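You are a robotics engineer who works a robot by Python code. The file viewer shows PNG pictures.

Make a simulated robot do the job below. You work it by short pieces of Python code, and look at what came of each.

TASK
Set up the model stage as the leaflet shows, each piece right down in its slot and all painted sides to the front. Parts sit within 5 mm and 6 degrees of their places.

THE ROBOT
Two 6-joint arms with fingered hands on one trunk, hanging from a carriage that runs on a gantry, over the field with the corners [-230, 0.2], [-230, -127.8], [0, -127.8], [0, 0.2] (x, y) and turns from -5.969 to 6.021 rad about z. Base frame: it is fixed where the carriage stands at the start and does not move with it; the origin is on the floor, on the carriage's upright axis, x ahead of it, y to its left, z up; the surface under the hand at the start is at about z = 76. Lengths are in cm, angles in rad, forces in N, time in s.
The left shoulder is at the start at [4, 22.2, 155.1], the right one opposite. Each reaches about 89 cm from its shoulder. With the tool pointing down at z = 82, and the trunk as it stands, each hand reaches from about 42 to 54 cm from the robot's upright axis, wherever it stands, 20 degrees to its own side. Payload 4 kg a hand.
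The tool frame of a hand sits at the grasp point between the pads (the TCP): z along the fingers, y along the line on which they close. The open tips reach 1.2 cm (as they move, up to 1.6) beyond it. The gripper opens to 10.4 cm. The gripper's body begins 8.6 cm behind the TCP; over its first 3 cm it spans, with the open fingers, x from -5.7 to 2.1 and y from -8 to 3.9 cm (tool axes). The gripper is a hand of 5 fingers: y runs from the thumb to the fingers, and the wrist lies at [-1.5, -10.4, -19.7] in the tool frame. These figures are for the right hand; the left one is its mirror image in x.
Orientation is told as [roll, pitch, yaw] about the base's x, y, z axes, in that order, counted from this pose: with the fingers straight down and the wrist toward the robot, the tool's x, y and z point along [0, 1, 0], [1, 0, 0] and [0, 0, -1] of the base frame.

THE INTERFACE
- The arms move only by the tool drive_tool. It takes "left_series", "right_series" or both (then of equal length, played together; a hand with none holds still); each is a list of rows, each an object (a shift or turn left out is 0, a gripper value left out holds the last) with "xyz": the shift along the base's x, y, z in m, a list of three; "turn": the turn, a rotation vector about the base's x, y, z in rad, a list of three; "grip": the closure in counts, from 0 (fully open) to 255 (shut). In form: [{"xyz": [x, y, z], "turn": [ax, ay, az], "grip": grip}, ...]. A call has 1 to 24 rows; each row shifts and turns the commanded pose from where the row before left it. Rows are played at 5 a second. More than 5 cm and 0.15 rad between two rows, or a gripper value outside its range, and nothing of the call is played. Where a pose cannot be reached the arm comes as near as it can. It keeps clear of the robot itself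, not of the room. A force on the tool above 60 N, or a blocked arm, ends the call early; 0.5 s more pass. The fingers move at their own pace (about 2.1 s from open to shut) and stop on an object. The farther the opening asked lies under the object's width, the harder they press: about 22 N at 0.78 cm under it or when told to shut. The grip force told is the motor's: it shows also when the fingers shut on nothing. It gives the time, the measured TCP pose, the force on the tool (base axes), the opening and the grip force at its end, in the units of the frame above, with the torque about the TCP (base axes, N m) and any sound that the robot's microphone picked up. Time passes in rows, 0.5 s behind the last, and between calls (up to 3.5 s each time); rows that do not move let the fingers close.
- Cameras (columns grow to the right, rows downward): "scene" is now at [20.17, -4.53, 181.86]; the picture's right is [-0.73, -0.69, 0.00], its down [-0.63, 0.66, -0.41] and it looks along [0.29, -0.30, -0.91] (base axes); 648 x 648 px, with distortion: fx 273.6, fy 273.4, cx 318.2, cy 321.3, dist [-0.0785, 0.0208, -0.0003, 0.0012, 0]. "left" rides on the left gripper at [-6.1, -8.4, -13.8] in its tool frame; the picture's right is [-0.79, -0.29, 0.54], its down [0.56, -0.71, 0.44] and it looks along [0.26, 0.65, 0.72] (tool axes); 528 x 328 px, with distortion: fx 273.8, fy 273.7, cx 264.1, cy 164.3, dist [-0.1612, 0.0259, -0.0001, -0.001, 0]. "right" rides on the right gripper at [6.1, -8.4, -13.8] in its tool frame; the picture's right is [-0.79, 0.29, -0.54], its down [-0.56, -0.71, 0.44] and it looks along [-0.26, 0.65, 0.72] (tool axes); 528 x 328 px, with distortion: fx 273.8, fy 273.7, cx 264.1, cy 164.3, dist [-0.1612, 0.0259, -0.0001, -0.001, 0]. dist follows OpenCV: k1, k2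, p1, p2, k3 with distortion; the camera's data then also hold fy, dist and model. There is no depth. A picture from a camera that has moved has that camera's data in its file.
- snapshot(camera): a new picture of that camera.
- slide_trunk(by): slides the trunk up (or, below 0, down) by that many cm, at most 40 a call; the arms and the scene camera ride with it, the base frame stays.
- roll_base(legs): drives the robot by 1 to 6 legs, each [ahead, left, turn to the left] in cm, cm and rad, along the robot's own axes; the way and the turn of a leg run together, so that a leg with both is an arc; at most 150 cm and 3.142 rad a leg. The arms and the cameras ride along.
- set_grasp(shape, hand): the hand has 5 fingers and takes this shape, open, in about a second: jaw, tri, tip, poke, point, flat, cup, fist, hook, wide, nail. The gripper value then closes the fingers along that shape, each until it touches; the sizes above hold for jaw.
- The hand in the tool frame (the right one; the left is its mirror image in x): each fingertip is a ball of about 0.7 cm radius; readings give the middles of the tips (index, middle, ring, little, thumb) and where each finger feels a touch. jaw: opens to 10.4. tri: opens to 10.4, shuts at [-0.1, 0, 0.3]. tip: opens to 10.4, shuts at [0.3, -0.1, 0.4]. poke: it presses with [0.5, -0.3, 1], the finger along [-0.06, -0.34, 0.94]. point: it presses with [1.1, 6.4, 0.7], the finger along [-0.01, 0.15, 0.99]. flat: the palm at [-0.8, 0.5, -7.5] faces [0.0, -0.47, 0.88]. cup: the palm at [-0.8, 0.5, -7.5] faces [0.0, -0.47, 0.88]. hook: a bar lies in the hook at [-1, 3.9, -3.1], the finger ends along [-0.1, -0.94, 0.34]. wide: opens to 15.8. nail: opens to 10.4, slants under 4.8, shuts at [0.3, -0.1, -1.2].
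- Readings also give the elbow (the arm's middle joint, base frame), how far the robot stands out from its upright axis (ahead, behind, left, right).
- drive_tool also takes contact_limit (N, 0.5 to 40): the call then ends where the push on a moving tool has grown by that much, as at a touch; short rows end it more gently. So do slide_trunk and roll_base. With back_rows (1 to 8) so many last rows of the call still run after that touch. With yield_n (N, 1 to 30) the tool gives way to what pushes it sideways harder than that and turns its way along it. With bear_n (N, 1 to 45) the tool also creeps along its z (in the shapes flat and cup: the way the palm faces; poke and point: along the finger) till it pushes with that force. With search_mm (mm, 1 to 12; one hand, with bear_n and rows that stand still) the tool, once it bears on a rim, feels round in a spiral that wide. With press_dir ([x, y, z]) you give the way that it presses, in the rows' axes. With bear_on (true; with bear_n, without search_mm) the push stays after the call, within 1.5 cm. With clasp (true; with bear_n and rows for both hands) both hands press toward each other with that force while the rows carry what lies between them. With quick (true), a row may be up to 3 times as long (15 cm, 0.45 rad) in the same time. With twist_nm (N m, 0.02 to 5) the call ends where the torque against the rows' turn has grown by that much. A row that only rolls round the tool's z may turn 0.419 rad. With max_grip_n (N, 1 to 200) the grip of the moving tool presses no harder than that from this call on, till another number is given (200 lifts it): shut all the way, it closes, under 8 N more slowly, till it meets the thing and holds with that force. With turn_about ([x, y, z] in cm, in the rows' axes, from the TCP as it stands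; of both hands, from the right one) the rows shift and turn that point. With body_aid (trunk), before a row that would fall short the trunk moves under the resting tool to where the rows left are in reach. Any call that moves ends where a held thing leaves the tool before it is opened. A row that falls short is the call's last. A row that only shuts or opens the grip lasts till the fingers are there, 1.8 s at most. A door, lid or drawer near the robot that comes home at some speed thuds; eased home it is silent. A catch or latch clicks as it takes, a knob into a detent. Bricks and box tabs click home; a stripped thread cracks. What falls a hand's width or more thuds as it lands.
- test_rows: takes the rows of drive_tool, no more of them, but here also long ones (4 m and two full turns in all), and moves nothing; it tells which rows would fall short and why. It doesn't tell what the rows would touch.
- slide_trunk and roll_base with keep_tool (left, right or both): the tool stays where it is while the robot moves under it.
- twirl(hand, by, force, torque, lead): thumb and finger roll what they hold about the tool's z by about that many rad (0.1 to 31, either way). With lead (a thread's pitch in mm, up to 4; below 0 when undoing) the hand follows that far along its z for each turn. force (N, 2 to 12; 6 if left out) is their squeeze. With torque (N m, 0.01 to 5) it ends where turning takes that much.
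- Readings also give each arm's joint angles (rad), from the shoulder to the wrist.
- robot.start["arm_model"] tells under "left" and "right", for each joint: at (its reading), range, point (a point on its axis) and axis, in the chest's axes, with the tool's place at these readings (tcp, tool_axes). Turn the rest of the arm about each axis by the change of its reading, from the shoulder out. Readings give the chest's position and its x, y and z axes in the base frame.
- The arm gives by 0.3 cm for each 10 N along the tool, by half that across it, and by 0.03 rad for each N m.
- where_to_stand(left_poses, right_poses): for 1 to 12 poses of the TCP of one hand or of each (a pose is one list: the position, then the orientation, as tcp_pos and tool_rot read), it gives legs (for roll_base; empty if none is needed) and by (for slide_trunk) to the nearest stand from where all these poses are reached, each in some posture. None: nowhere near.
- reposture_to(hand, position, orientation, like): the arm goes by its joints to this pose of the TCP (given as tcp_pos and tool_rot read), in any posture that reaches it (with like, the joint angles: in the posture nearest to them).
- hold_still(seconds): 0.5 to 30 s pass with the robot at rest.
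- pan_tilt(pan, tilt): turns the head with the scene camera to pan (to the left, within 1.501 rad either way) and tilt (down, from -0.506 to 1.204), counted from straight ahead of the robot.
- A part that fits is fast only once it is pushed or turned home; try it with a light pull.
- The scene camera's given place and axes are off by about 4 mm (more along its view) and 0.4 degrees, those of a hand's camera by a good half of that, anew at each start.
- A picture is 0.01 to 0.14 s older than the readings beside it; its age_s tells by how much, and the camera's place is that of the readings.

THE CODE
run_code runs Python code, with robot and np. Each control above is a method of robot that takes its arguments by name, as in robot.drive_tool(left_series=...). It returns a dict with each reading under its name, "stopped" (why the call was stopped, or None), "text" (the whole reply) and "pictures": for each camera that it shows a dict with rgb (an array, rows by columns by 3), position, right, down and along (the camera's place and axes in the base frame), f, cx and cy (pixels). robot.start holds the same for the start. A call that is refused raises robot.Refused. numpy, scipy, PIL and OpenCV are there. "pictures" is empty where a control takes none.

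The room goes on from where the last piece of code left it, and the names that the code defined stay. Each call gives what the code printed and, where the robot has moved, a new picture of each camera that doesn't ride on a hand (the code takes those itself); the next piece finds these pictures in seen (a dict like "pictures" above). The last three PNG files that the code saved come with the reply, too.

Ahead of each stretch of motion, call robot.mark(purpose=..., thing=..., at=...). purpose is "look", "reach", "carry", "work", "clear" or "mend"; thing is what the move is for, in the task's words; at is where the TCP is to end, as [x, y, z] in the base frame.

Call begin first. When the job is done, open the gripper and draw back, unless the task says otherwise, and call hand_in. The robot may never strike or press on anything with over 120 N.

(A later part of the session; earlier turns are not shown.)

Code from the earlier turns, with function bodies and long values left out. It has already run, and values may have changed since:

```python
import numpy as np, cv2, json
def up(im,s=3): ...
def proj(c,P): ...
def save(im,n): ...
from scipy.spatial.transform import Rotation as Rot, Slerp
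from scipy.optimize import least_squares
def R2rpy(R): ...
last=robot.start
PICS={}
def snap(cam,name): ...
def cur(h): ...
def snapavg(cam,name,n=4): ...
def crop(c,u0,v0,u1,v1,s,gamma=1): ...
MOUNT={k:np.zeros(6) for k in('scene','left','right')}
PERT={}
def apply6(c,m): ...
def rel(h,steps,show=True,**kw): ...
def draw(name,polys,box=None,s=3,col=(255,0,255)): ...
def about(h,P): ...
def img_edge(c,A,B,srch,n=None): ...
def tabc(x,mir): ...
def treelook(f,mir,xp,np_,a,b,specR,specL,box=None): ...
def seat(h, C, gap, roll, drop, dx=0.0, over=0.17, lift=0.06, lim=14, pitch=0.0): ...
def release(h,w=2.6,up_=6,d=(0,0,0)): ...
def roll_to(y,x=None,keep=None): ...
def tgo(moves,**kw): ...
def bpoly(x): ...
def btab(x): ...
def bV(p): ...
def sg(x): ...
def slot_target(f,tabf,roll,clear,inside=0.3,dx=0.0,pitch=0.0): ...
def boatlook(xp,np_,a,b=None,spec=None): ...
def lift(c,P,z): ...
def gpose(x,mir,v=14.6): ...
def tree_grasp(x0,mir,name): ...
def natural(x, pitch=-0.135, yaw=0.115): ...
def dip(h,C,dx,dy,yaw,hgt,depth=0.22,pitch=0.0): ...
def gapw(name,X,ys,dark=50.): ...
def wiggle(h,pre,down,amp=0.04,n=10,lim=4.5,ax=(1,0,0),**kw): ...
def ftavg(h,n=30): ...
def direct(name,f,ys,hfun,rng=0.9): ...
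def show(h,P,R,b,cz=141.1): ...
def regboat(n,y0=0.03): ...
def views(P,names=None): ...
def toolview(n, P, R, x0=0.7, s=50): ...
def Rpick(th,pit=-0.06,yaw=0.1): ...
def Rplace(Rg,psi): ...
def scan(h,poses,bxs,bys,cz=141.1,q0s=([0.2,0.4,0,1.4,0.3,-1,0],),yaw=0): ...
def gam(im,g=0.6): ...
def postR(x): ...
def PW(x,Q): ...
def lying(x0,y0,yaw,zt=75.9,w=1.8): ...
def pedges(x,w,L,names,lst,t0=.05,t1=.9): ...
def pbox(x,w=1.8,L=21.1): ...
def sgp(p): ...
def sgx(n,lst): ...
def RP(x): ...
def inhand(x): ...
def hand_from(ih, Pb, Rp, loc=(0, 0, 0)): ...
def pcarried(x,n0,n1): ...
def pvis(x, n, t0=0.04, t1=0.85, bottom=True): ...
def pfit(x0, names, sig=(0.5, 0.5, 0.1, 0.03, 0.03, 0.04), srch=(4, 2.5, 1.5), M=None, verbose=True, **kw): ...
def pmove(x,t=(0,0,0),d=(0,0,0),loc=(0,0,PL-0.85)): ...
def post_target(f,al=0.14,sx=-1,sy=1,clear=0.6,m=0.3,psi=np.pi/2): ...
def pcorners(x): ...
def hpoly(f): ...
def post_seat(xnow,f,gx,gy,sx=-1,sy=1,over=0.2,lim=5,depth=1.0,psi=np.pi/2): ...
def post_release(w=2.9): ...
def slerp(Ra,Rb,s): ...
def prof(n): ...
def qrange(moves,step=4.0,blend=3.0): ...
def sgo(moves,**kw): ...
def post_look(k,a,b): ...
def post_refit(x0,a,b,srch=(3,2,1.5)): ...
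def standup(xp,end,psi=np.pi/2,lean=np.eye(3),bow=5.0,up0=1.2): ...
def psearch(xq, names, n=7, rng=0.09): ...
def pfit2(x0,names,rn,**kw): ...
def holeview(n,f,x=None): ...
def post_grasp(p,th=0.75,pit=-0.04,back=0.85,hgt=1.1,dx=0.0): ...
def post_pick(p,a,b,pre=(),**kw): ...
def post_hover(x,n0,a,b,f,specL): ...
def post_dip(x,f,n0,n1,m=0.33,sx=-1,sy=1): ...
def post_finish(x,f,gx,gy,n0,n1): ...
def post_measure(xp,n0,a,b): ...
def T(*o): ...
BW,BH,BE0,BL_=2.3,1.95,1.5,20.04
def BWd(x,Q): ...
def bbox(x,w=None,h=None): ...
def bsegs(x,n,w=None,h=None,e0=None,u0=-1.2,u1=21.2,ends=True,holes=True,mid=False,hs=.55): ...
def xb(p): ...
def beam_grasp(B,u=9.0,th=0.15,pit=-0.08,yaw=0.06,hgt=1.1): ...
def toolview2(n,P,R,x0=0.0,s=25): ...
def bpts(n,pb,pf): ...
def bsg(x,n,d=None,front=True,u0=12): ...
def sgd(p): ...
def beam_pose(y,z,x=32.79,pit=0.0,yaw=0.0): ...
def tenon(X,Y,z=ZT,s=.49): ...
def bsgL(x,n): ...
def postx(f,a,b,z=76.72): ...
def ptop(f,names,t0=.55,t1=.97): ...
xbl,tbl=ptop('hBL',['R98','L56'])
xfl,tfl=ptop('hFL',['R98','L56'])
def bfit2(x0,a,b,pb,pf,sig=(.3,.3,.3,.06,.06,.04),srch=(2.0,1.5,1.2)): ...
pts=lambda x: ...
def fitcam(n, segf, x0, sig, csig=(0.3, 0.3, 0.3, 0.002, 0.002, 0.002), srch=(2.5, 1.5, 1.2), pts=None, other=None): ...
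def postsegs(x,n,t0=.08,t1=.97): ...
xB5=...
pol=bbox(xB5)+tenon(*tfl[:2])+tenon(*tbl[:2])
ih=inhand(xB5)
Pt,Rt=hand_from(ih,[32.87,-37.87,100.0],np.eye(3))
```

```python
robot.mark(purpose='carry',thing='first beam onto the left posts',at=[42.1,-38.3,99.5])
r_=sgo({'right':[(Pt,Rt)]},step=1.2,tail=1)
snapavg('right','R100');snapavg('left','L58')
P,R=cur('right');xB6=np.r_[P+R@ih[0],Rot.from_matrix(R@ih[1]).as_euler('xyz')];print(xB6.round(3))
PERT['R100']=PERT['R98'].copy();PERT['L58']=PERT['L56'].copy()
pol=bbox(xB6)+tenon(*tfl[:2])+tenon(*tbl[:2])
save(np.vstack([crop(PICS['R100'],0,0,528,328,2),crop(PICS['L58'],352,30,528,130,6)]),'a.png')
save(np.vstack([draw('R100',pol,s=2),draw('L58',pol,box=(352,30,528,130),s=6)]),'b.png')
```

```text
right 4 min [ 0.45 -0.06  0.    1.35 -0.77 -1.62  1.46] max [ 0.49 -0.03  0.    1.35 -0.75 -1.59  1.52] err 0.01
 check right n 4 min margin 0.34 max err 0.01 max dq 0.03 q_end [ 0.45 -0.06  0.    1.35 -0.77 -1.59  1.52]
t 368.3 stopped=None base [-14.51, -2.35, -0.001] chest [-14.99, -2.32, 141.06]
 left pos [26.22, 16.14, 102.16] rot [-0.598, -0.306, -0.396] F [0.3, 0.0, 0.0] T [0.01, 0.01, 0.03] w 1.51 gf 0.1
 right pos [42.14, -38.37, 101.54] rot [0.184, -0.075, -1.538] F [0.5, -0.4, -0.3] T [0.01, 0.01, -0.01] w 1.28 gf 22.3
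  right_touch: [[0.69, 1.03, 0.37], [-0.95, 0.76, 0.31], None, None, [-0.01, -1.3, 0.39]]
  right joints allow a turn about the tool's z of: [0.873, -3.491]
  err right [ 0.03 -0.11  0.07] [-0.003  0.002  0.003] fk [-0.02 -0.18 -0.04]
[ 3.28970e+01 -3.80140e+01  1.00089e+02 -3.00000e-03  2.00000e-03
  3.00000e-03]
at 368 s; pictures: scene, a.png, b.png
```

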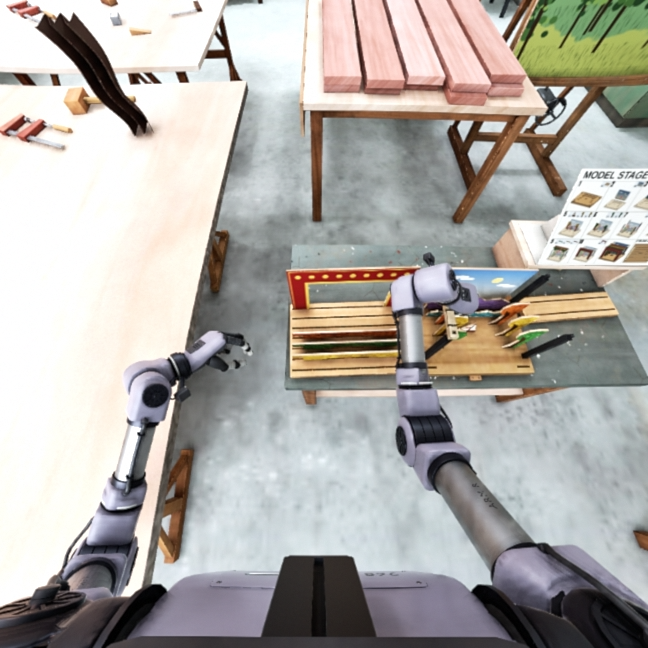

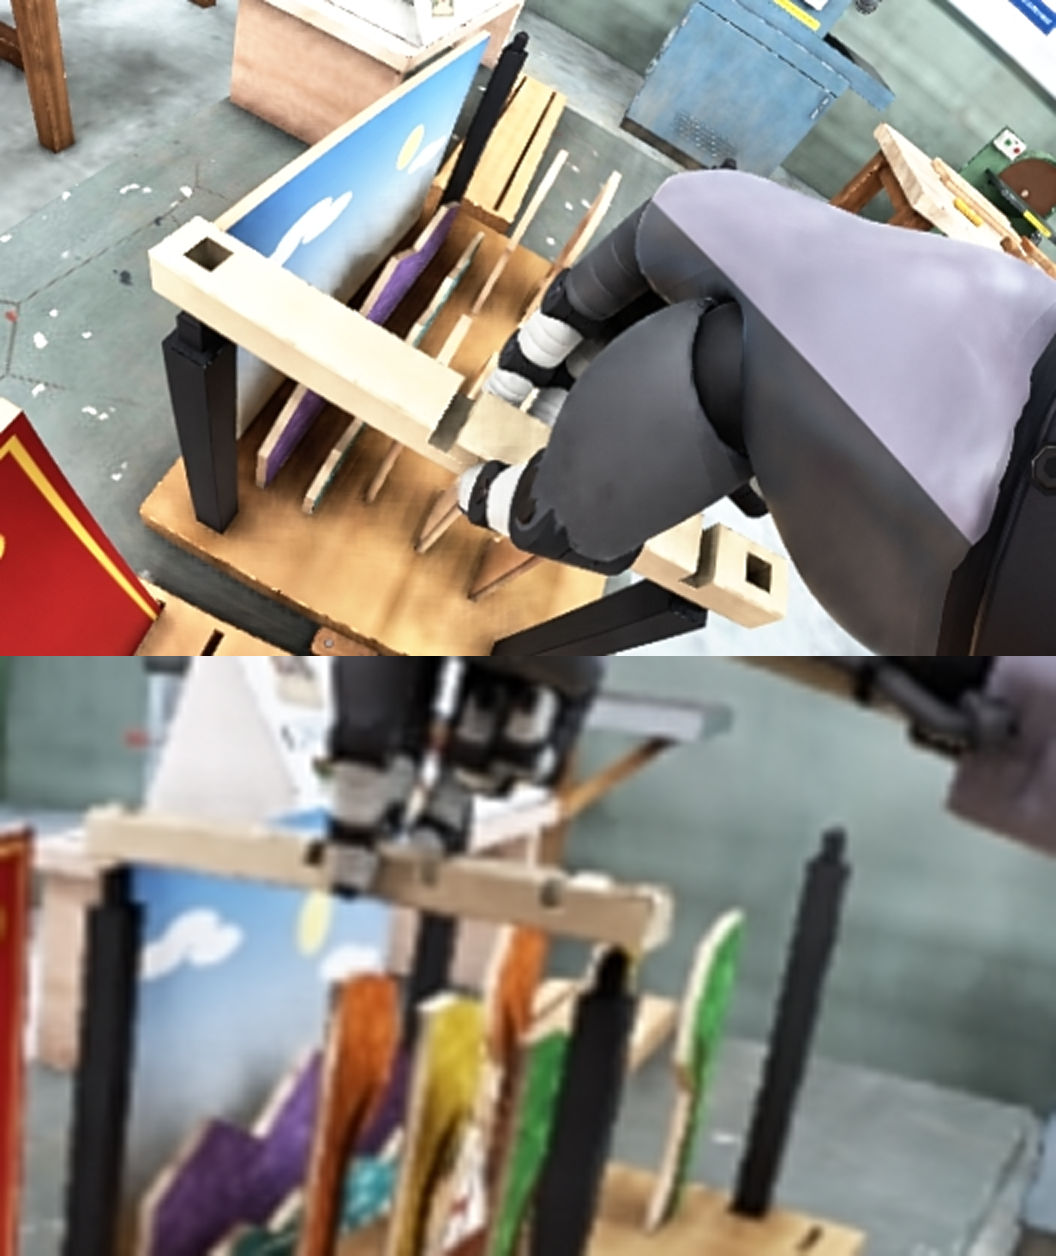

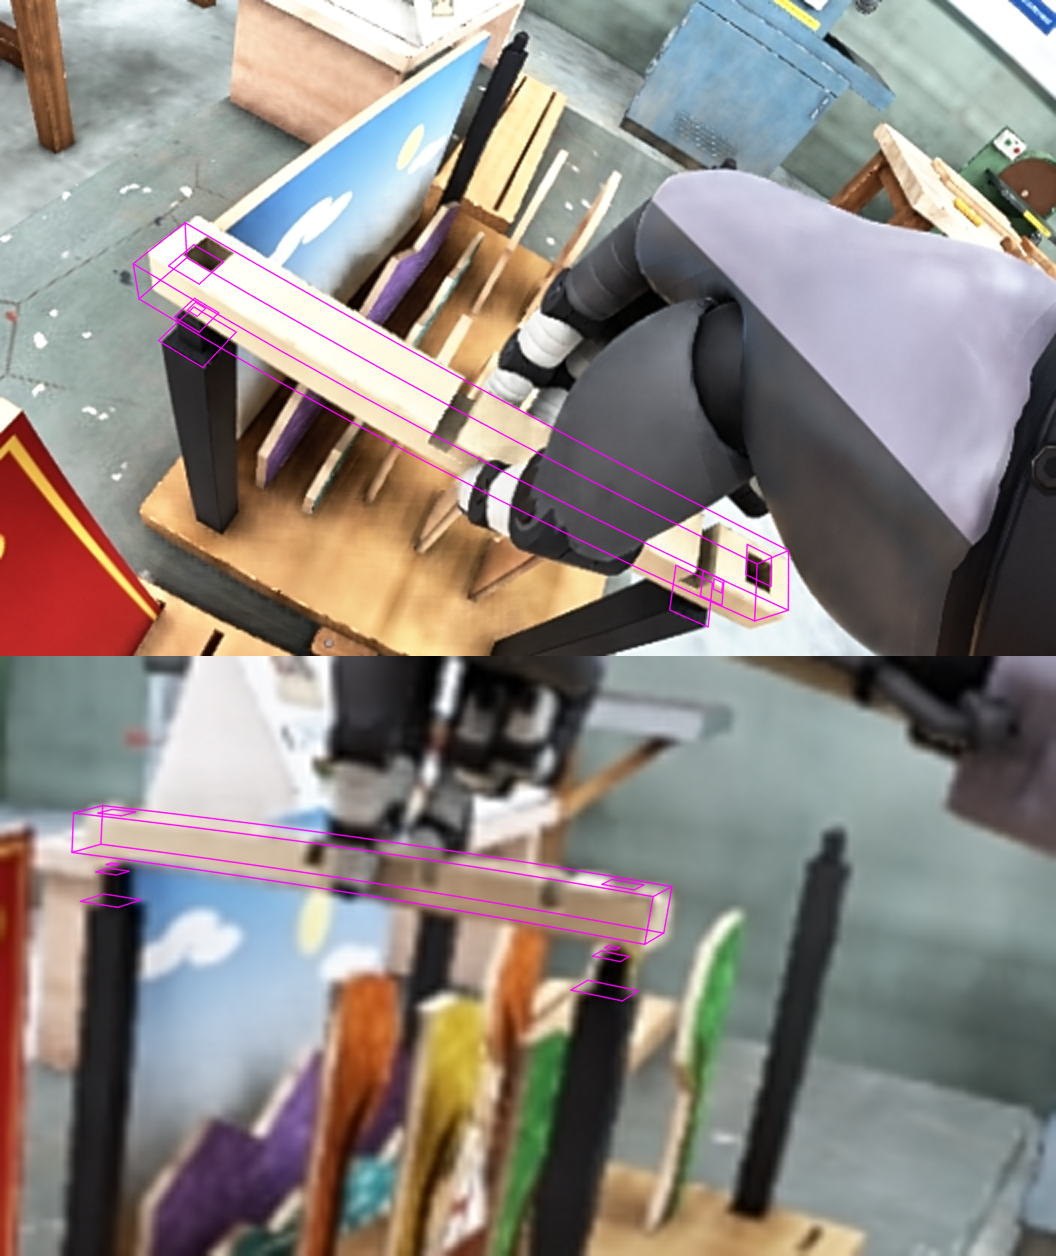

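```python
print(last['right_fingertips'])
for nm in ('R99',):print(PICS[nm]['state']['right_fingertips'])
def envsg(n,back=True,front=True):
    L=[]
    if back:L+=postsegs(xbl,n)
    if front:L+=postsegs(xfl,n)
    return L
print(xbl,xfl)
xB7=bfit2(xB6,'R100','L58',(207,254),(759,573))
print(BWd(xB7,[[0,0,0],[BL_,0,0]]).round(2))
pol=bbox(xB7)+tenon(*tfl[:2])+tenon(*tbl[:2])
save(np.vstack([draw('R100',pol,s=2),draw('L58',pol,box=(352,30,528,130),s=6)]),'b.png')
```

```text
[[0.74, 1.45, 0.52], [-0.96, 1.31, 0.3], [-2.66, -0.39, -6.58], [-4.2, -0.7, -7.09], [0.11, -1.73, 0.24]]
[[0.63, 1.37, 0.49], [-0.96, 1.31, 0.3], [-2.66, -0.39, -6.58], [-4.2, -0.7, -7.09], [-0.05, -1.82, 0.34]]
[ 5.28234030e+01 -3.78382355e+01  7.67200182e+01  1.37850325e-03
  5.15394914e-03  3.55237624e-06] [ 3.27860034e+01 -3.78367996e+01  7.67200102e+01  2.50029550e-03
  3.12231642e-03  3.90336206e-06]
fit [ 3.29000e+01 -3.77220e+01  1.00033e+02 -1.90000e-02  0.00000e+00
 -3.70000e-02] 
 sd [0.019 0.019 0.026 0.005 0.002 0.002]
  res ['R100:12 0.15/0.17', 'R100:12 -0.07/0.07', 'R100:12 0.03/0.14', 'R100:3 -0.09/0.07', 'R100:1 -0.41/0.00', 'R100:4 0.14/0.22', 'R100:0 0.00/0.00', 'R100:1 -1.19/0.00', 'R100:1 0.27/0.00', 'R100:0 0.00/0.00', 'R100:1 0.82/0.00', 'R100:1 -1.11/0.00', 'R100:1 -0.14/0.00', 'R100:1 -0.77/0.00', 'R100:1 -0.17/0.00', 'L58:4 0.31/0.39', 'L58:4 0.11/0.12', 'L58:1 0.04/0.00', 'L58:2 0.09/0.08', 'L58:1 0.20/0.00', 'L58:1 -0.95/0.00', 'L58:4 0.31/0.39', 'L58:4 0.11/0.12', 'L58:1 0.04/0.00', 'L58:2 0.09/0.08', 'L58:1 0.20/0.00', 'L58:1 -0.95/0.00']
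[[ 32.9  -37.72 100.03]
 [ 52.93 -38.46 100.02]]
at 368 s; pictures: b.png
```

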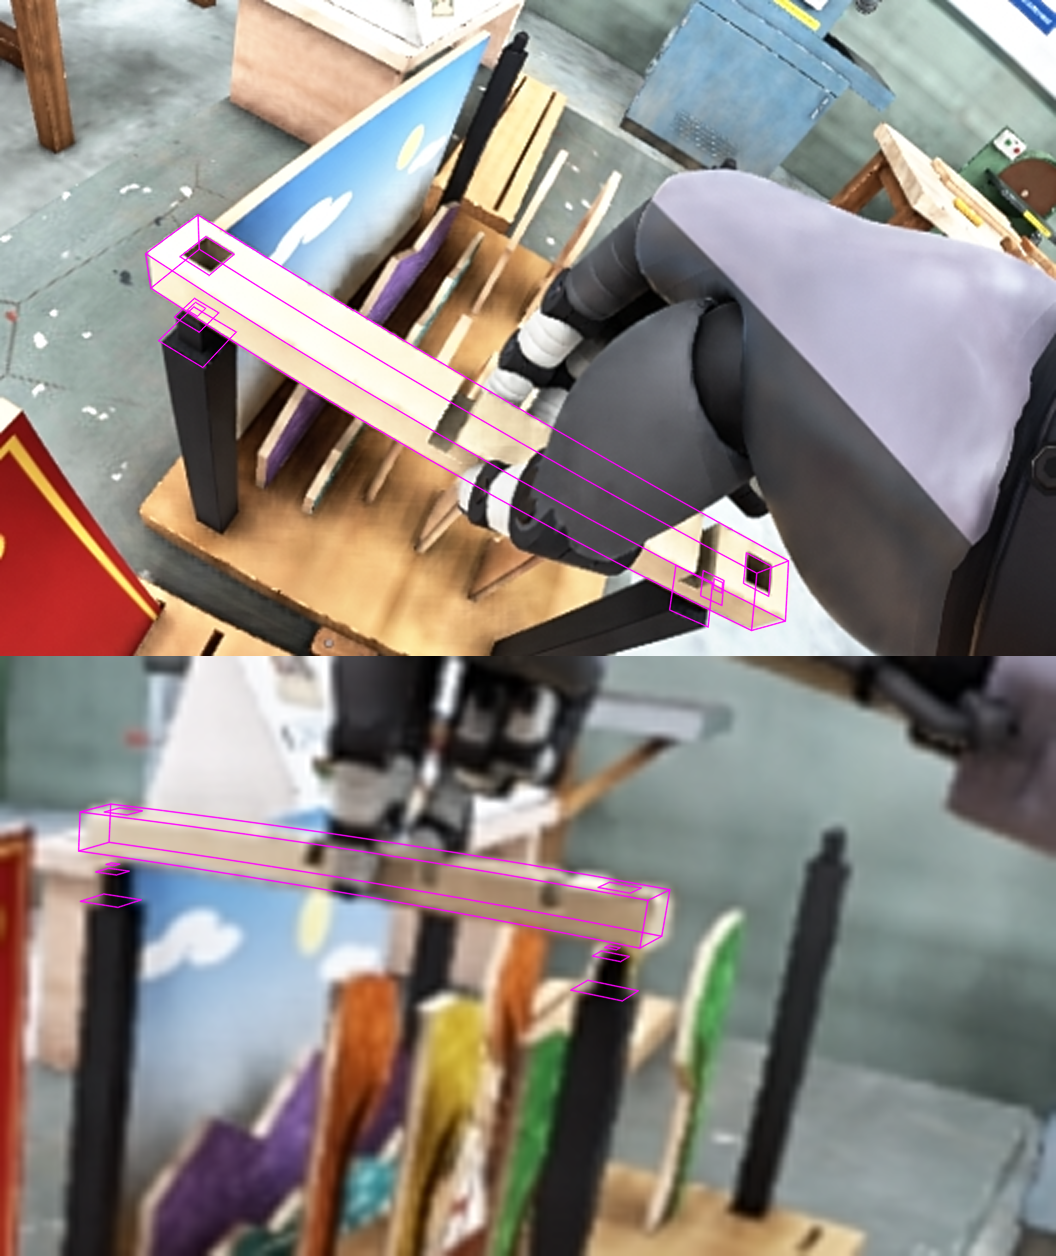

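```python
def camfix(n,segs,srch=(2,1.5,1.2),csig=(.15,.15,.15,.002,.002,.002)):
    c0=PICS[n];p0=np.array(PERT.get(n,np.zeros(6)),float);p=p0.copy();sg=np.array(csig)
    cm=lambda p:apply6(c0,MOUNT[c0['cam']]+p)
    for s_ in srch:
        ob=[img_edge(cm(p),A,B,s_) for m,A,B in segs]
        def res(p,det=False):
            r=[];cn=cm(p)
            for (m,A,B),o in zip(segs,ob):
                if not o:r.append(np.zeros(0));continue
                uv=proj(cn,[A+(B-A)*t for t,_,_ in o]).reshape(-1,2);r.append(np.array([(q-e)@nr for q,(_,e,nr) in zip(uv,o)]))
            return r if det else np.r_[np.concatenate(r)/.3,(p-p0)/sg]
        p=least_squares(res,p,loss='soft_l1',x_scale=sg).x
    print(n,p.round(3),['%d %.2f'%(len(r),r.mean()) for r in res(p,True) if len(r)]);PERT[n]=p
sR=postsegs(xbl,'R100',.1,.93)+postsegs(xfl,'R100',.4,.9)
camfix('R100',sR)
camfix('L58',postsegs(xbl,'L58',.1,.95)+postsegs(xfl,'L58',.1,.95),csig=(.1,.1,.1,.001,.001,.001))
xB7=bfit2(xB7,'R100','L58',(207,254),(759,573));print(BWd(xB7,[[0,0,0],[BL_,0,0]]).round(2))
pol=bbox(xB7)+tenon(*tfl[:2])+tenon(*tbl[:2])
save(np.vstack([np.hstack([gam(draw('R100',pol,box=(60,100,148,200),s=6)),gam(draw('R100',pol,box=(312,228,400,328),s=6))]),draw('L58',pol,box=(352,30,528,130),s=6)]),'b.png')
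```

```text
R100 [-0.207  0.264  0.165 -0.001 -0.002 -0.001] ['3 -0.02', '6 -0.01', '3 -0.11', '6 0.06', '1 0.11', '6 0.08', '2 -0.34']
L58 [-0.201  0.031 -0.037  0.     0.     0.   ] ['3 -0.07', '4 -0.21', '3 0.23', '4 -0.03', '4 -0.27', '5 -0.03', '4 0.22', '5 0.07']
fit [ 3.29120e+01 -3.76670e+01  1.00017e+02 -1.70000e-02  1.00000e-03
 -3.60000e-02] 
 sd [0.019 0.02  0.026 0.005 0.002 0.002]
  res ['R100:12 0.15/0.17', 'R100:12 -0.07/0.07', 'R100:12 0.03/0.14', 'R100:3 -0.08/0.07', 'R100:1 -0.41/0.00', 'R100:4 0.13/0.20', 'R100:0 0.00/0.00', 'R100:1 -1.19/0.00', 'R100:1 0.34/0.00', 'R100:0 0.00/0.00', 'R100:1 0.89/0.00', 'R100:1 -1.12/0.00', 'R100:1 -0.12/0.00', 'R100:1 -0.77/0.00', 'R100:1 -0.14/0.00', 'L58:4 0.34/0.39', 'L58:4 0.11/0.12', 'L58:1 0.02/0.00', 'L58:2 0.11/0.10', 'L58:1 0.67/0.00', 'L58:1 -0.45/0.00', 'L58:4 0.34/0.39', 'L58:4 0.11/0.12', 'L58:1 0.02/0.00', 'L58:2 0.11/0.10', 'L58:1 0.67/0.00', 'L58:1 -0.45/0.00']
[[ 32.91 -37.67 100.02]
 [ 52.94 -38.39 100.  ]]
at 368 s; pictures: b.png
```

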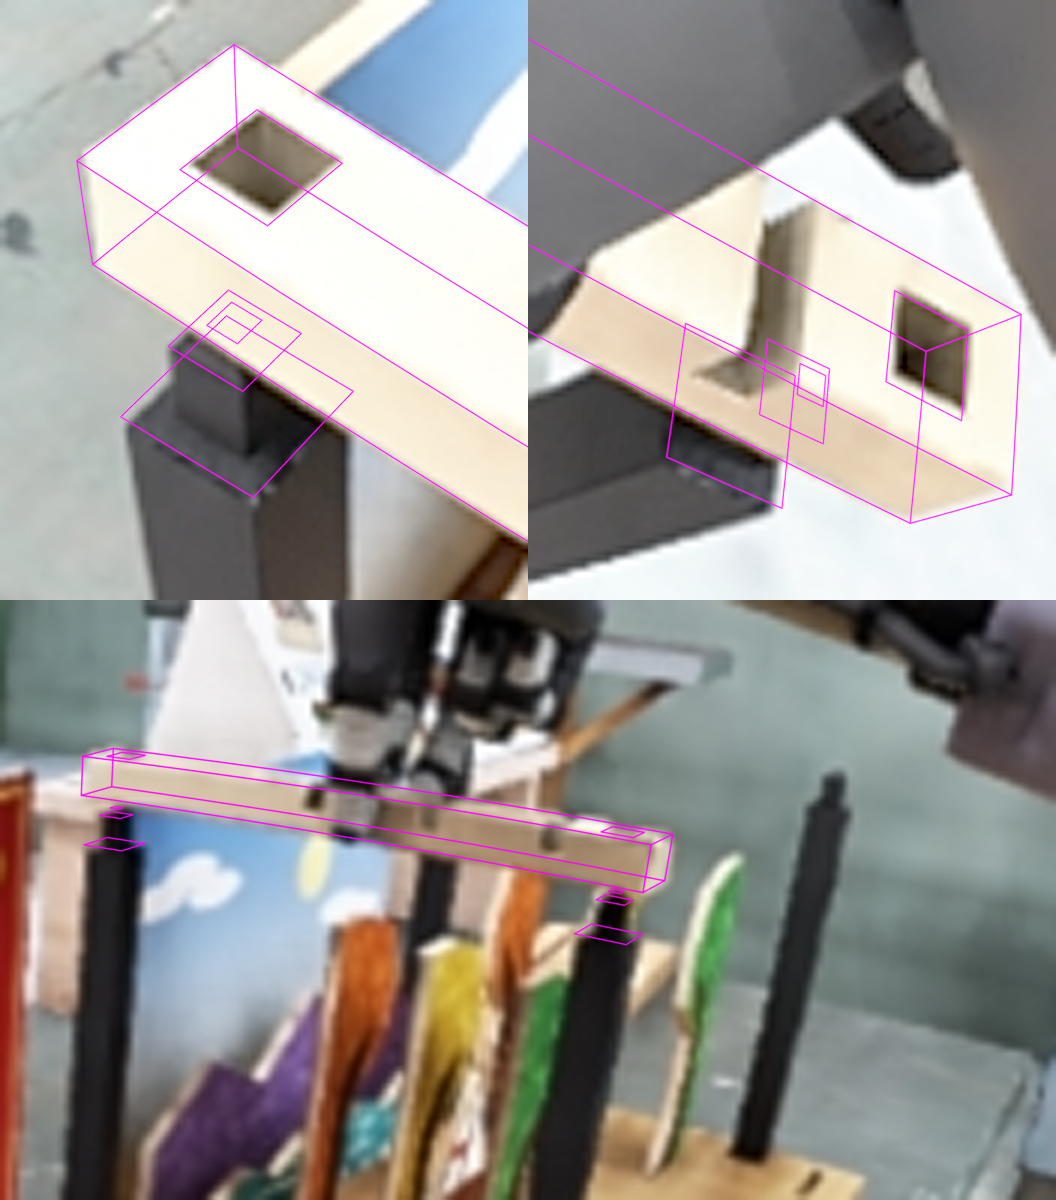

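```python
ih=inhand(xB7);Pt,Rt=hand_from(ih,[32.87,-37.87,99.75],np.eye(3));P,R=cur('right')
d=Pt-P;t=Rot.from_matrix(Rt@R.T).as_rotvec();print(d.round(2),t.round(3))
r_=rel('right',[{'d':d/3,'t':t/3}]*3+[{}],contact_limit=4)
print(last['right_fingertips'])
snapavg('right','R101');snapavg('left','L59')
P,R=cur('right');xB8=np.r_[P+R@ih[0],Rot.from_matrix(R@ih[1]).as_euler('xyz')];print(xB8.round(3))
PERT['R101']=PERT['R100'].copy();PERT['L59']=PERT['L58'].copy()
camfix('R101',postsegs(xbl,'R101',.1,.93)+postsegs(xfl,'R101',.4,.9))
camfix('L59',postsegs(xbl,'L59',.1,.95)+postsegs(xfl,'L59',.1,.95),csig=(.1,.1,.1,.001,.001,.001))
xB8=bfit2(xB8,'R101','L59',None,None);print(BWd(xB8,[[0,0,0],[BL_,0,0]]).round(2))
def bview(x,a,b):
    pol=bbox(x)+tenon(*tfl[:2])+tenon(*tbl[:2])
    save(np.vstack([np.hstack([gam(draw(a,pol,box=(60,100,148,200),s=6)),gam(draw(a,pol,box=(312,228,400,328),s=6))]),draw(b,pol,box=(352,30,528,130),s=6)]),'b.png')
bview(xB8,'R101','L59')
```

```text
[-0.02  0.1  -0.26] [ 0.017 -0.001  0.036]
t 369.3 stop=None right [42.14, -38.22, 101.17] [0.183, -0.058, -1.503] F [0.5, 0.1, -0.8] T [0.01, 0.02, 0.0] w 1.27 gf 22.2
    right_touch [[0.79, 0.92, 0.4], [-1.0, 0.79, 0.28], None, None, [-0.03, -1.32, 0.33]]
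[[0.7, 1.35, 0.38], [-0.99, 1.29, 0.4], [-2.66, -0.39, -6.58], [-4.2, -0.7, -7.09], [0.02, -1.77, 0.27]]
[ 3.2890e+01 -3.7814e+01  9.9673e+01  0.0000e+00  3.0000e-03 -1.0000e-03]
R101 [-0.275  0.229  0.159 -0.    -0.002 -0.   ] ['3 0.00', '6 0.06', '3 0.02', '5 -0.10', '1 0.05', '6 0.09', '2 -0.32']
L59 [-0.242  0.049 -0.058  0.     0.     0.   ] ['3 -0.05', '4 -0.16', '3 0.23', '4 -0.02', '4 -0.27', '5 -0.01', '4 0.19', '5 0.07']
fit [ 3.2863e+01 -3.7997e+01  9.9744e+01 -1.3000e-02  1.0000e-03  2.0000e-02] 
 sd [0.018 0.032 0.027 0.007 0.002 0.002]
  res ['R101:11 0.03/0.52', 'R101:11 -0.07/0.48', 'R101:10 0.00/0.45', 'R101:3 -0.21/0.08', 'R101:0 0.00/0.00', 'R101:3 0.71/0.68', 'R101:0 0.00/0.00', 'R101:0 0.00/0.00', 'R101:1 0.22/0.00', 'R101:0 0.00/0.00', 'R101:1 0.49/0.00', 'R101:1 -0.27/0.00', 'R101:1 -0.11/0.00', 'R101:1 0.03/0.00', 'R101:1 -0.04/0.00', 'L59:4 0.07/0.37', 'L59:4 0.29/0.17', 'L59:4 0.08/0.20', 'L59:2 0.14/0.14', 'L59:1 -0.20/0.00', 'L59:1 -0.89/0.00', 'L59:4 0.07/0.37', 'L59:4 0.29/0.17', 'L59:4 0.08/0.20', 'L59:2 0.14/0.14', 'L59:1 -0.20/0.00', 'L59:1 -0.89/0.00']
[[ 32.86 -38.    99.74]
 [ 52.9  -37.59  99.72]]
at 369 s; pictures: scene, b.png
```

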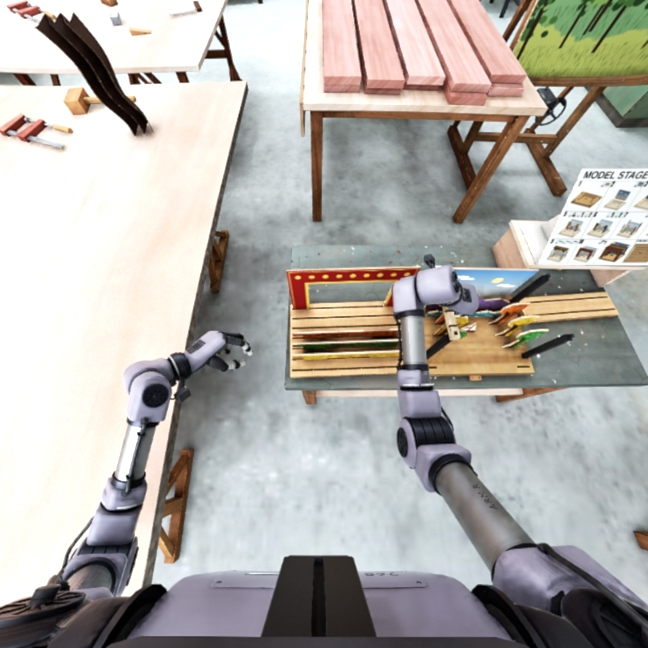

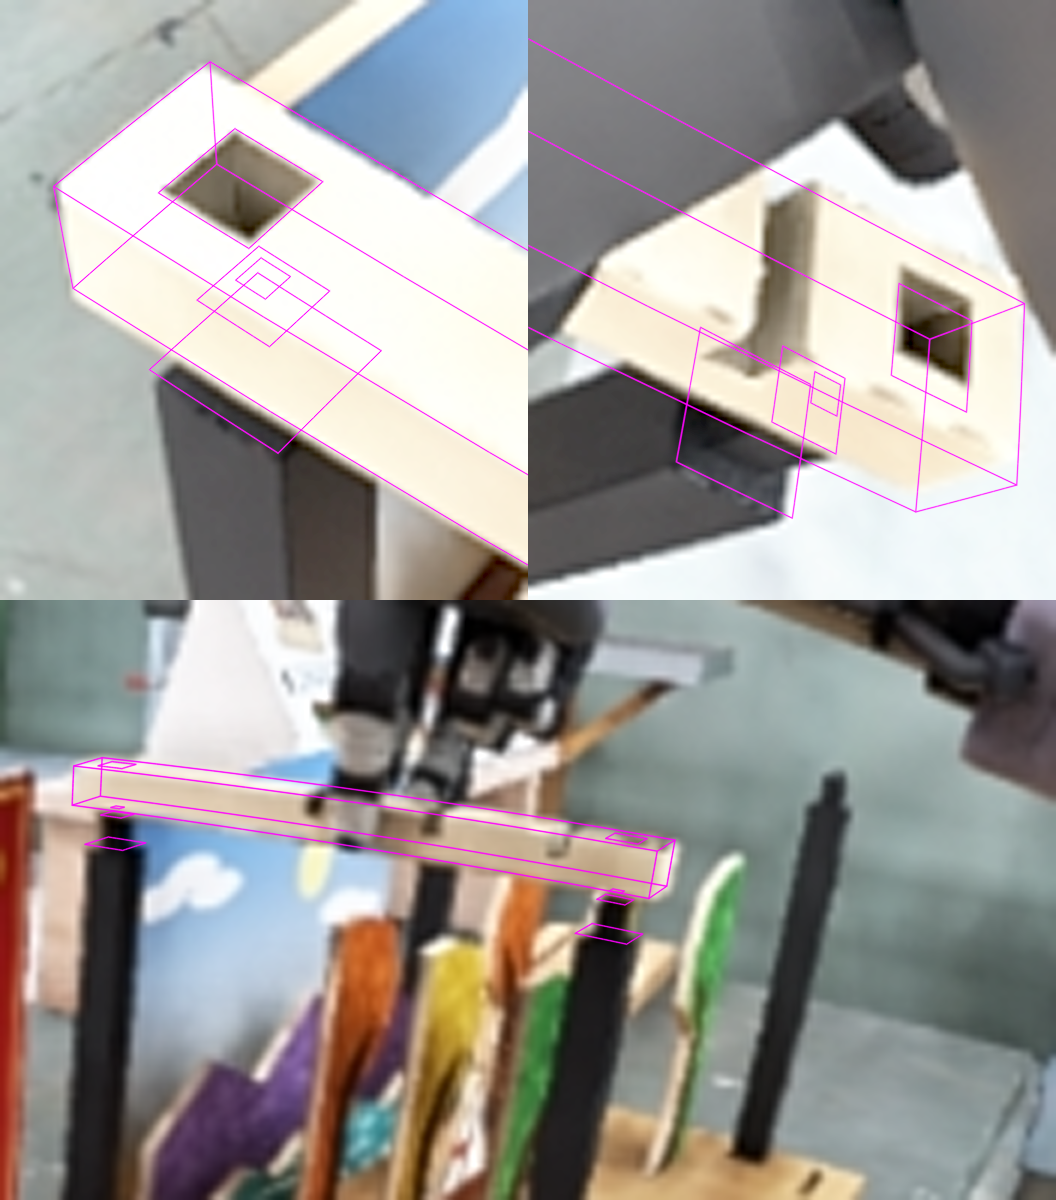

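```python
xB8=bfit2(xB8,'R101','L59',((60+243/6)*2,(100+187/6)*2),((312+(935-528)/6)*2,(228+325/6)*2));print(BWd(xB8,[[0,0,0],[BL_,0,0],[9.3,0,0]]).round(2))
bview(xB8,'R101','L59')
snap('right','tmp');print(np.abs(PICS['tmp']['rgb'].astype(int)-PICS['R101']['rgb']).mean(), robot.snapshot(camera='right')['t'] if 't' in robot.snapshot(camera='right') else '')
```

```text
fit [ 3.2874e+01 -3.8220e+01  9.9675e+01 -6.0000e-03 -2.0000e-03  3.5000e-02] 
 sd [0.017 0.02  0.028 0.004 0.002 0.001]
  res ['R101:12 0.07/0.16', 'R101:12 -0.01/0.06', 'R101:12 0.02/0.07', 'R101:3 -0.13/0.01', 'R101:0 0.00/0.00', 'R101:4 0.05/0.09', 'R101:0 0.00/0.00', 'R101:1 -1.07/0.00', 'R101:1 0.80/0.00', 'R101:0 0.00/0.00', 'R101:0 0.00/0.00', 'R101:1 -1.11/0.00', 'R101:1 -0.10/0.00', 'R101:1 -0.81/0.00', 'R101:1 -0.07/0.00', 'L59:4 0.06/0.36', 'L59:4 0.26/0.17', 'L59:4 0.00/0.20', 'L59:2 -0.00/0.14', 'L59:1 -0.32/0.00', 'L59:1 -0.70/0.00', 'L59:4 0.06/0.36', 'L59:4 0.26/0.17', 'L59:4 0.00/0.20', 'L59:2 -0.00/0.14', 'L59:1 -0.32/0.00', 'L59:1 -0.70/0.00']
[[ 32.87 -38.22  99.67]
 [ 52.9  -37.52  99.72]
 [ 42.17 -37.9   99.7 ]]
4.823544130327667
at 369 s; pictures: b.png
```

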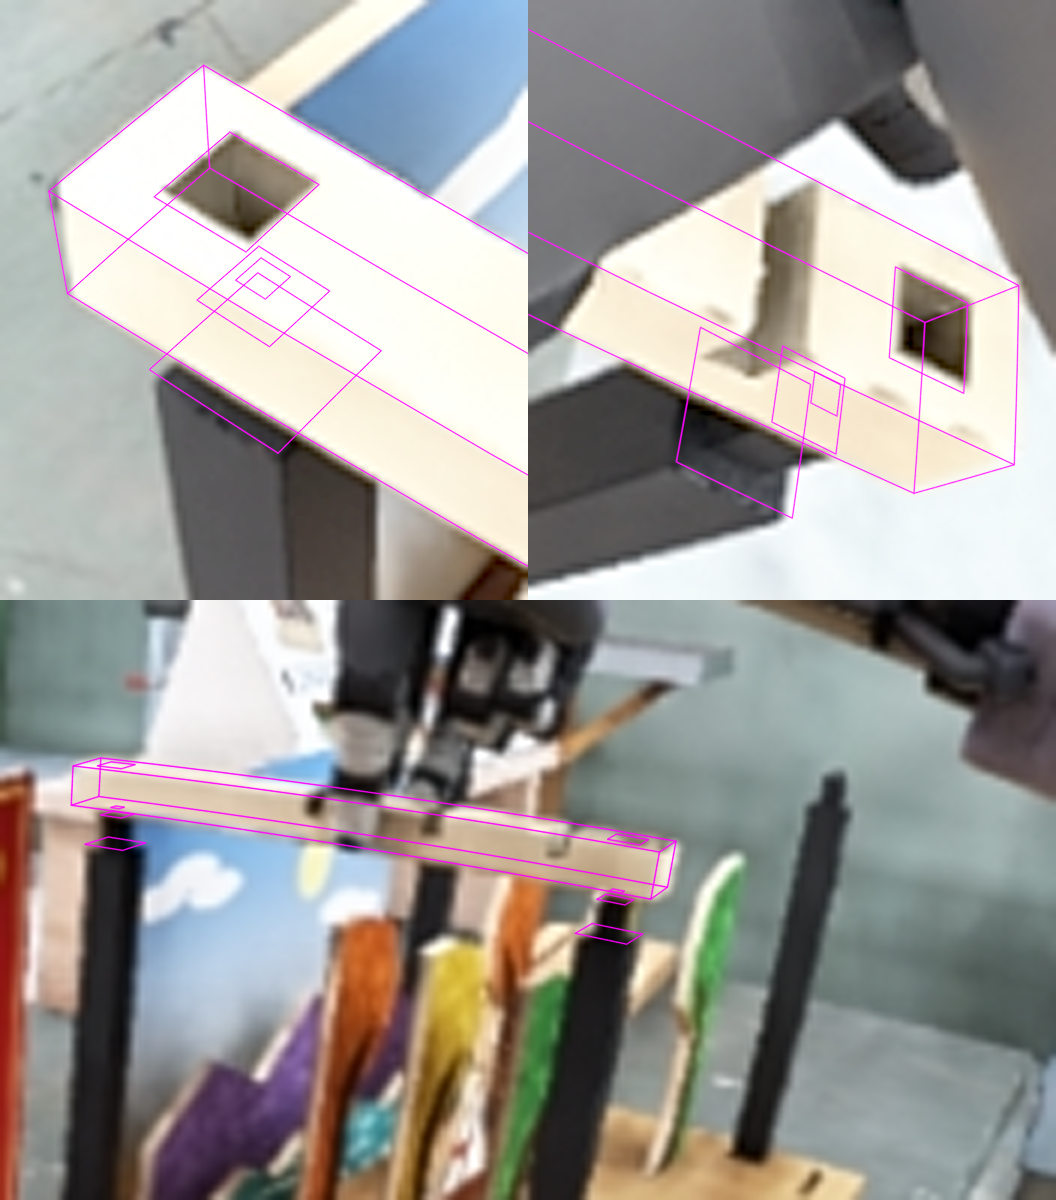

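```python
rows=[{'d':(0,0.02,0),'t':(0,0,-0.009)},{'d':(0,0,-0.05),'t':(0,0,-0.009)}]+[{'d':(0,0,-0.15)}]*5+[{},{}]
r_=rel('right',rows,contact_limit=4)
print(last['right_fingertips'])
snapavg('right','R102');snapavg('left','L60')
PERT['R102']=PERT['R101'].copy();PERT['L60']=PERT['L59'].copy()
xT=np.array([32.87,-37.87,99.67-(101.17-cur('right')[0][2]),0,0,0]);bview(xT,'R102','L60')
```

```text
t 371.3 stop=None right [42.13, -38.37, 100.51] [0.184, -0.057, -1.518] F [-0.1, 0.2, 0.7] T [0.02, 0.08, 0.0] w 1.28 gf 21.9
    left_mean force [-0.03, -0.14, 0.29]
    right_mean force [-0.28, 0.03, 1.76]
    right_touch [[0.75, 0.85, 0.42], [-1.05, 0.84, 0.3], None, None, [-0.13, -1.33, 0.33]]
[[0.7, 1.35, 0.38], [-1.01, 1.31, 0.27], [-2.66, -0.39, -6.58], [-4.2, -0.7, -7.09], [0.02, -1.77, 0.27]]
at 371 s; pictures: scene, b.png
```

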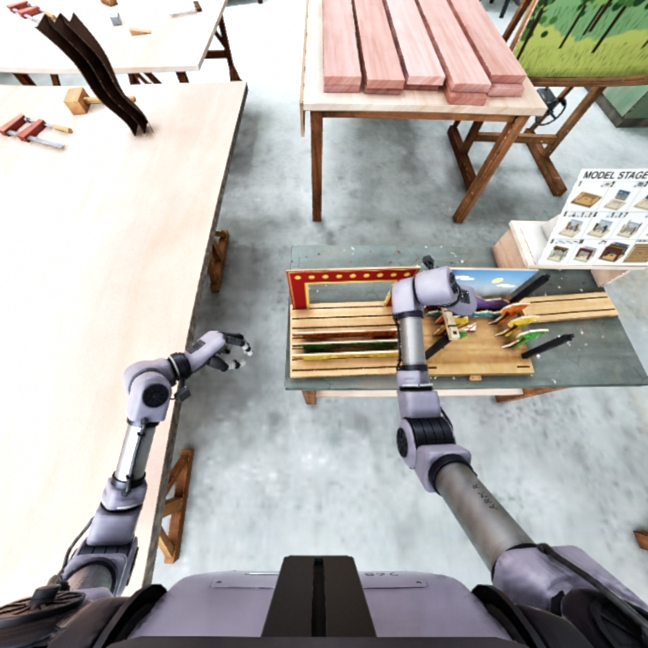

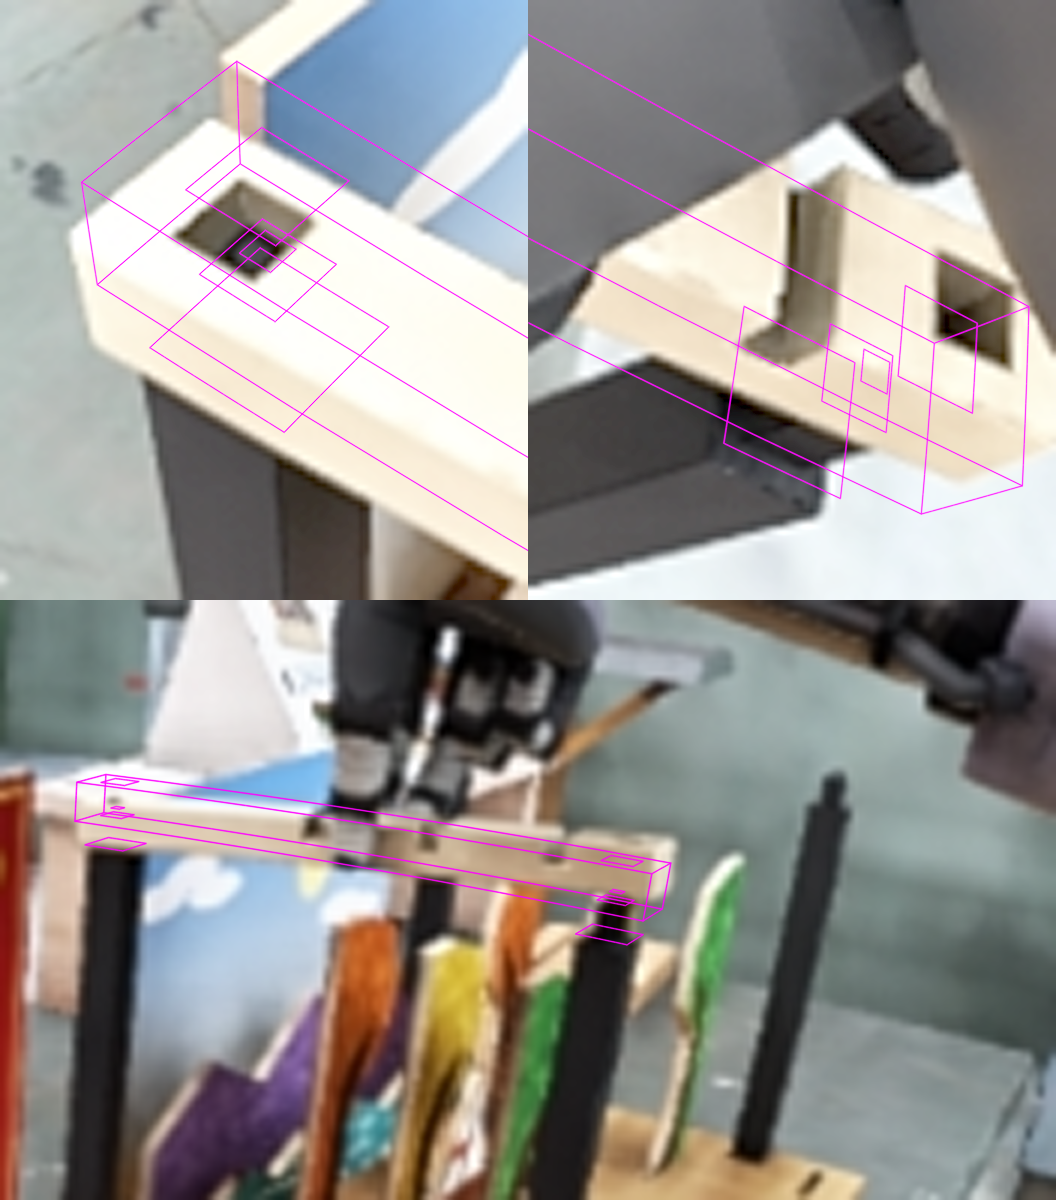

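```python
camfix('R102',postsegs(xbl,'R102',.1,.85)+postsegs(xfl,'R102',.4,.9))
x0=np.array([32.87,-38.1,99.6,0,0.07,0.01])
xB9=bfit2(x0,'R102','L60',((60+245/6)*2,(100+230/6)*2),((312+(975-528)/6)*2,(228+308/6)*2));print(BWd(xB9,[[0,0,0],[BL_,0,0],[9.3,0,0]]).round(2))
bview(xB9,'R102','L60')
```

```text
R102 [-0.179  0.173  0.269  0.    -0.001  0.005] ['4 -0.03', '5 -0.03', '2 0.07', '5 0.01', '1 0.23', '6 0.12', '3 -0.41']
fit [ 3.2901e+01 -3.8167e+01  9.9706e+01 -2.0000e-03  7.2000e-02  2.0000e-02] 
 sd [0.022 0.017 0.025 0.005 0.002 0.001]
  res ['R102:12 0.10/0.12', 'R102:12 -0.04/0.06', 'R102:12 0.02/0.08', 'R102:3 -0.04/0.14', 'R102:0 0.00/0.00', 'R102:5 0.04/0.15', 'R102:0 0.00/0.00', 'R102:0 0.00/0.00', 'R102:0 0.00/0.00', 'R102:0 0.00/0.00', 'R102:0 0.00/0.00', 'R102:1 -0.99/0.00', 'R102:1 -0.08/0.00', 'R102:1 -0.84/0.00', 'R102:1 -0.17/0.00', 'L60:4 -0.06/0.29', 'L60:4 0.06/0.48', 'L60:4 -0.04/0.25', 'L60:2 0.02/0.11', 'L60:1 -0.73/0.00', 'L60:1 -0.55/0.00', 'L60:4 -0.06/0.29', 'L60:4 0.06/0.48', 'L60:4 -0.04/0.25', 'L60:2 0.02/0.11', 'L60:1 -0.73/0.00', 'L60:1 -0.55/0.00']
[[ 32.9  -38.17  99.71]
 [ 52.89 -37.77  98.27]
 [ 42.18 -37.98  99.04]]
at 371 s; pictures: b.png
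```

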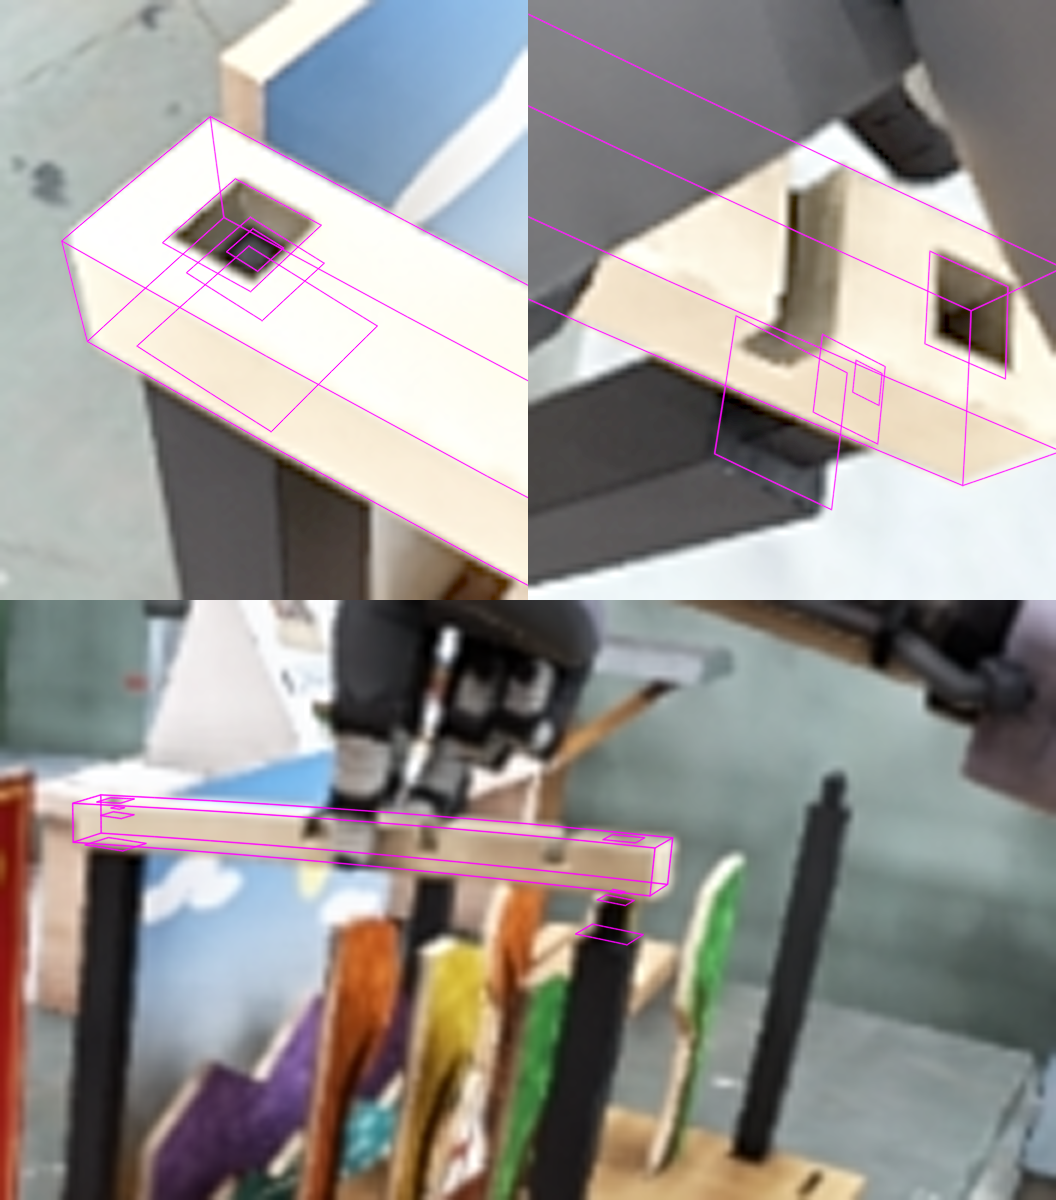

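```python
rows=[{'t':(0,0,-0.007),'d':(0,0,0.03)}]*3+[{'d':(0,0.02,-0.12)}]*3+[{},{}]
r_=rel('right',rows,contact_limit=4,turn_about=about('right',[52.9,-37.8,98.9]))
snapavg('right','R103');snapavg('left','L61')
PERT['R103']=PERT['R101'].copy();PERT['L61']=PERT['L59'].copy()
bview(xB9,'R103','L61')
```

```text
t 373.3 stop=stopped in row 7 (right hand): the force on the tool changed by as much as was asked; the commanded pose now lies on the row's line, as far along as the tool got right [42.26, -38.13, 100.5] [0.186, -0.061, -1.539] F [-0.3, -0.3, 1.4] T [0.01, 0.02, 0.0] w 1.28 gf 22.0
    right_touch [[0.71, 0.89, 0.33], [-1.01, 0.92, 0.29], None, None, [-0.07, -1.27, 0.31]]
    stopped in row 7 (right hand) the force on the tool changed by as much as was asked; the commanded pose now lies on the row's line, as far along as the tool got
at 373 s; pictures: scene, b.png
```

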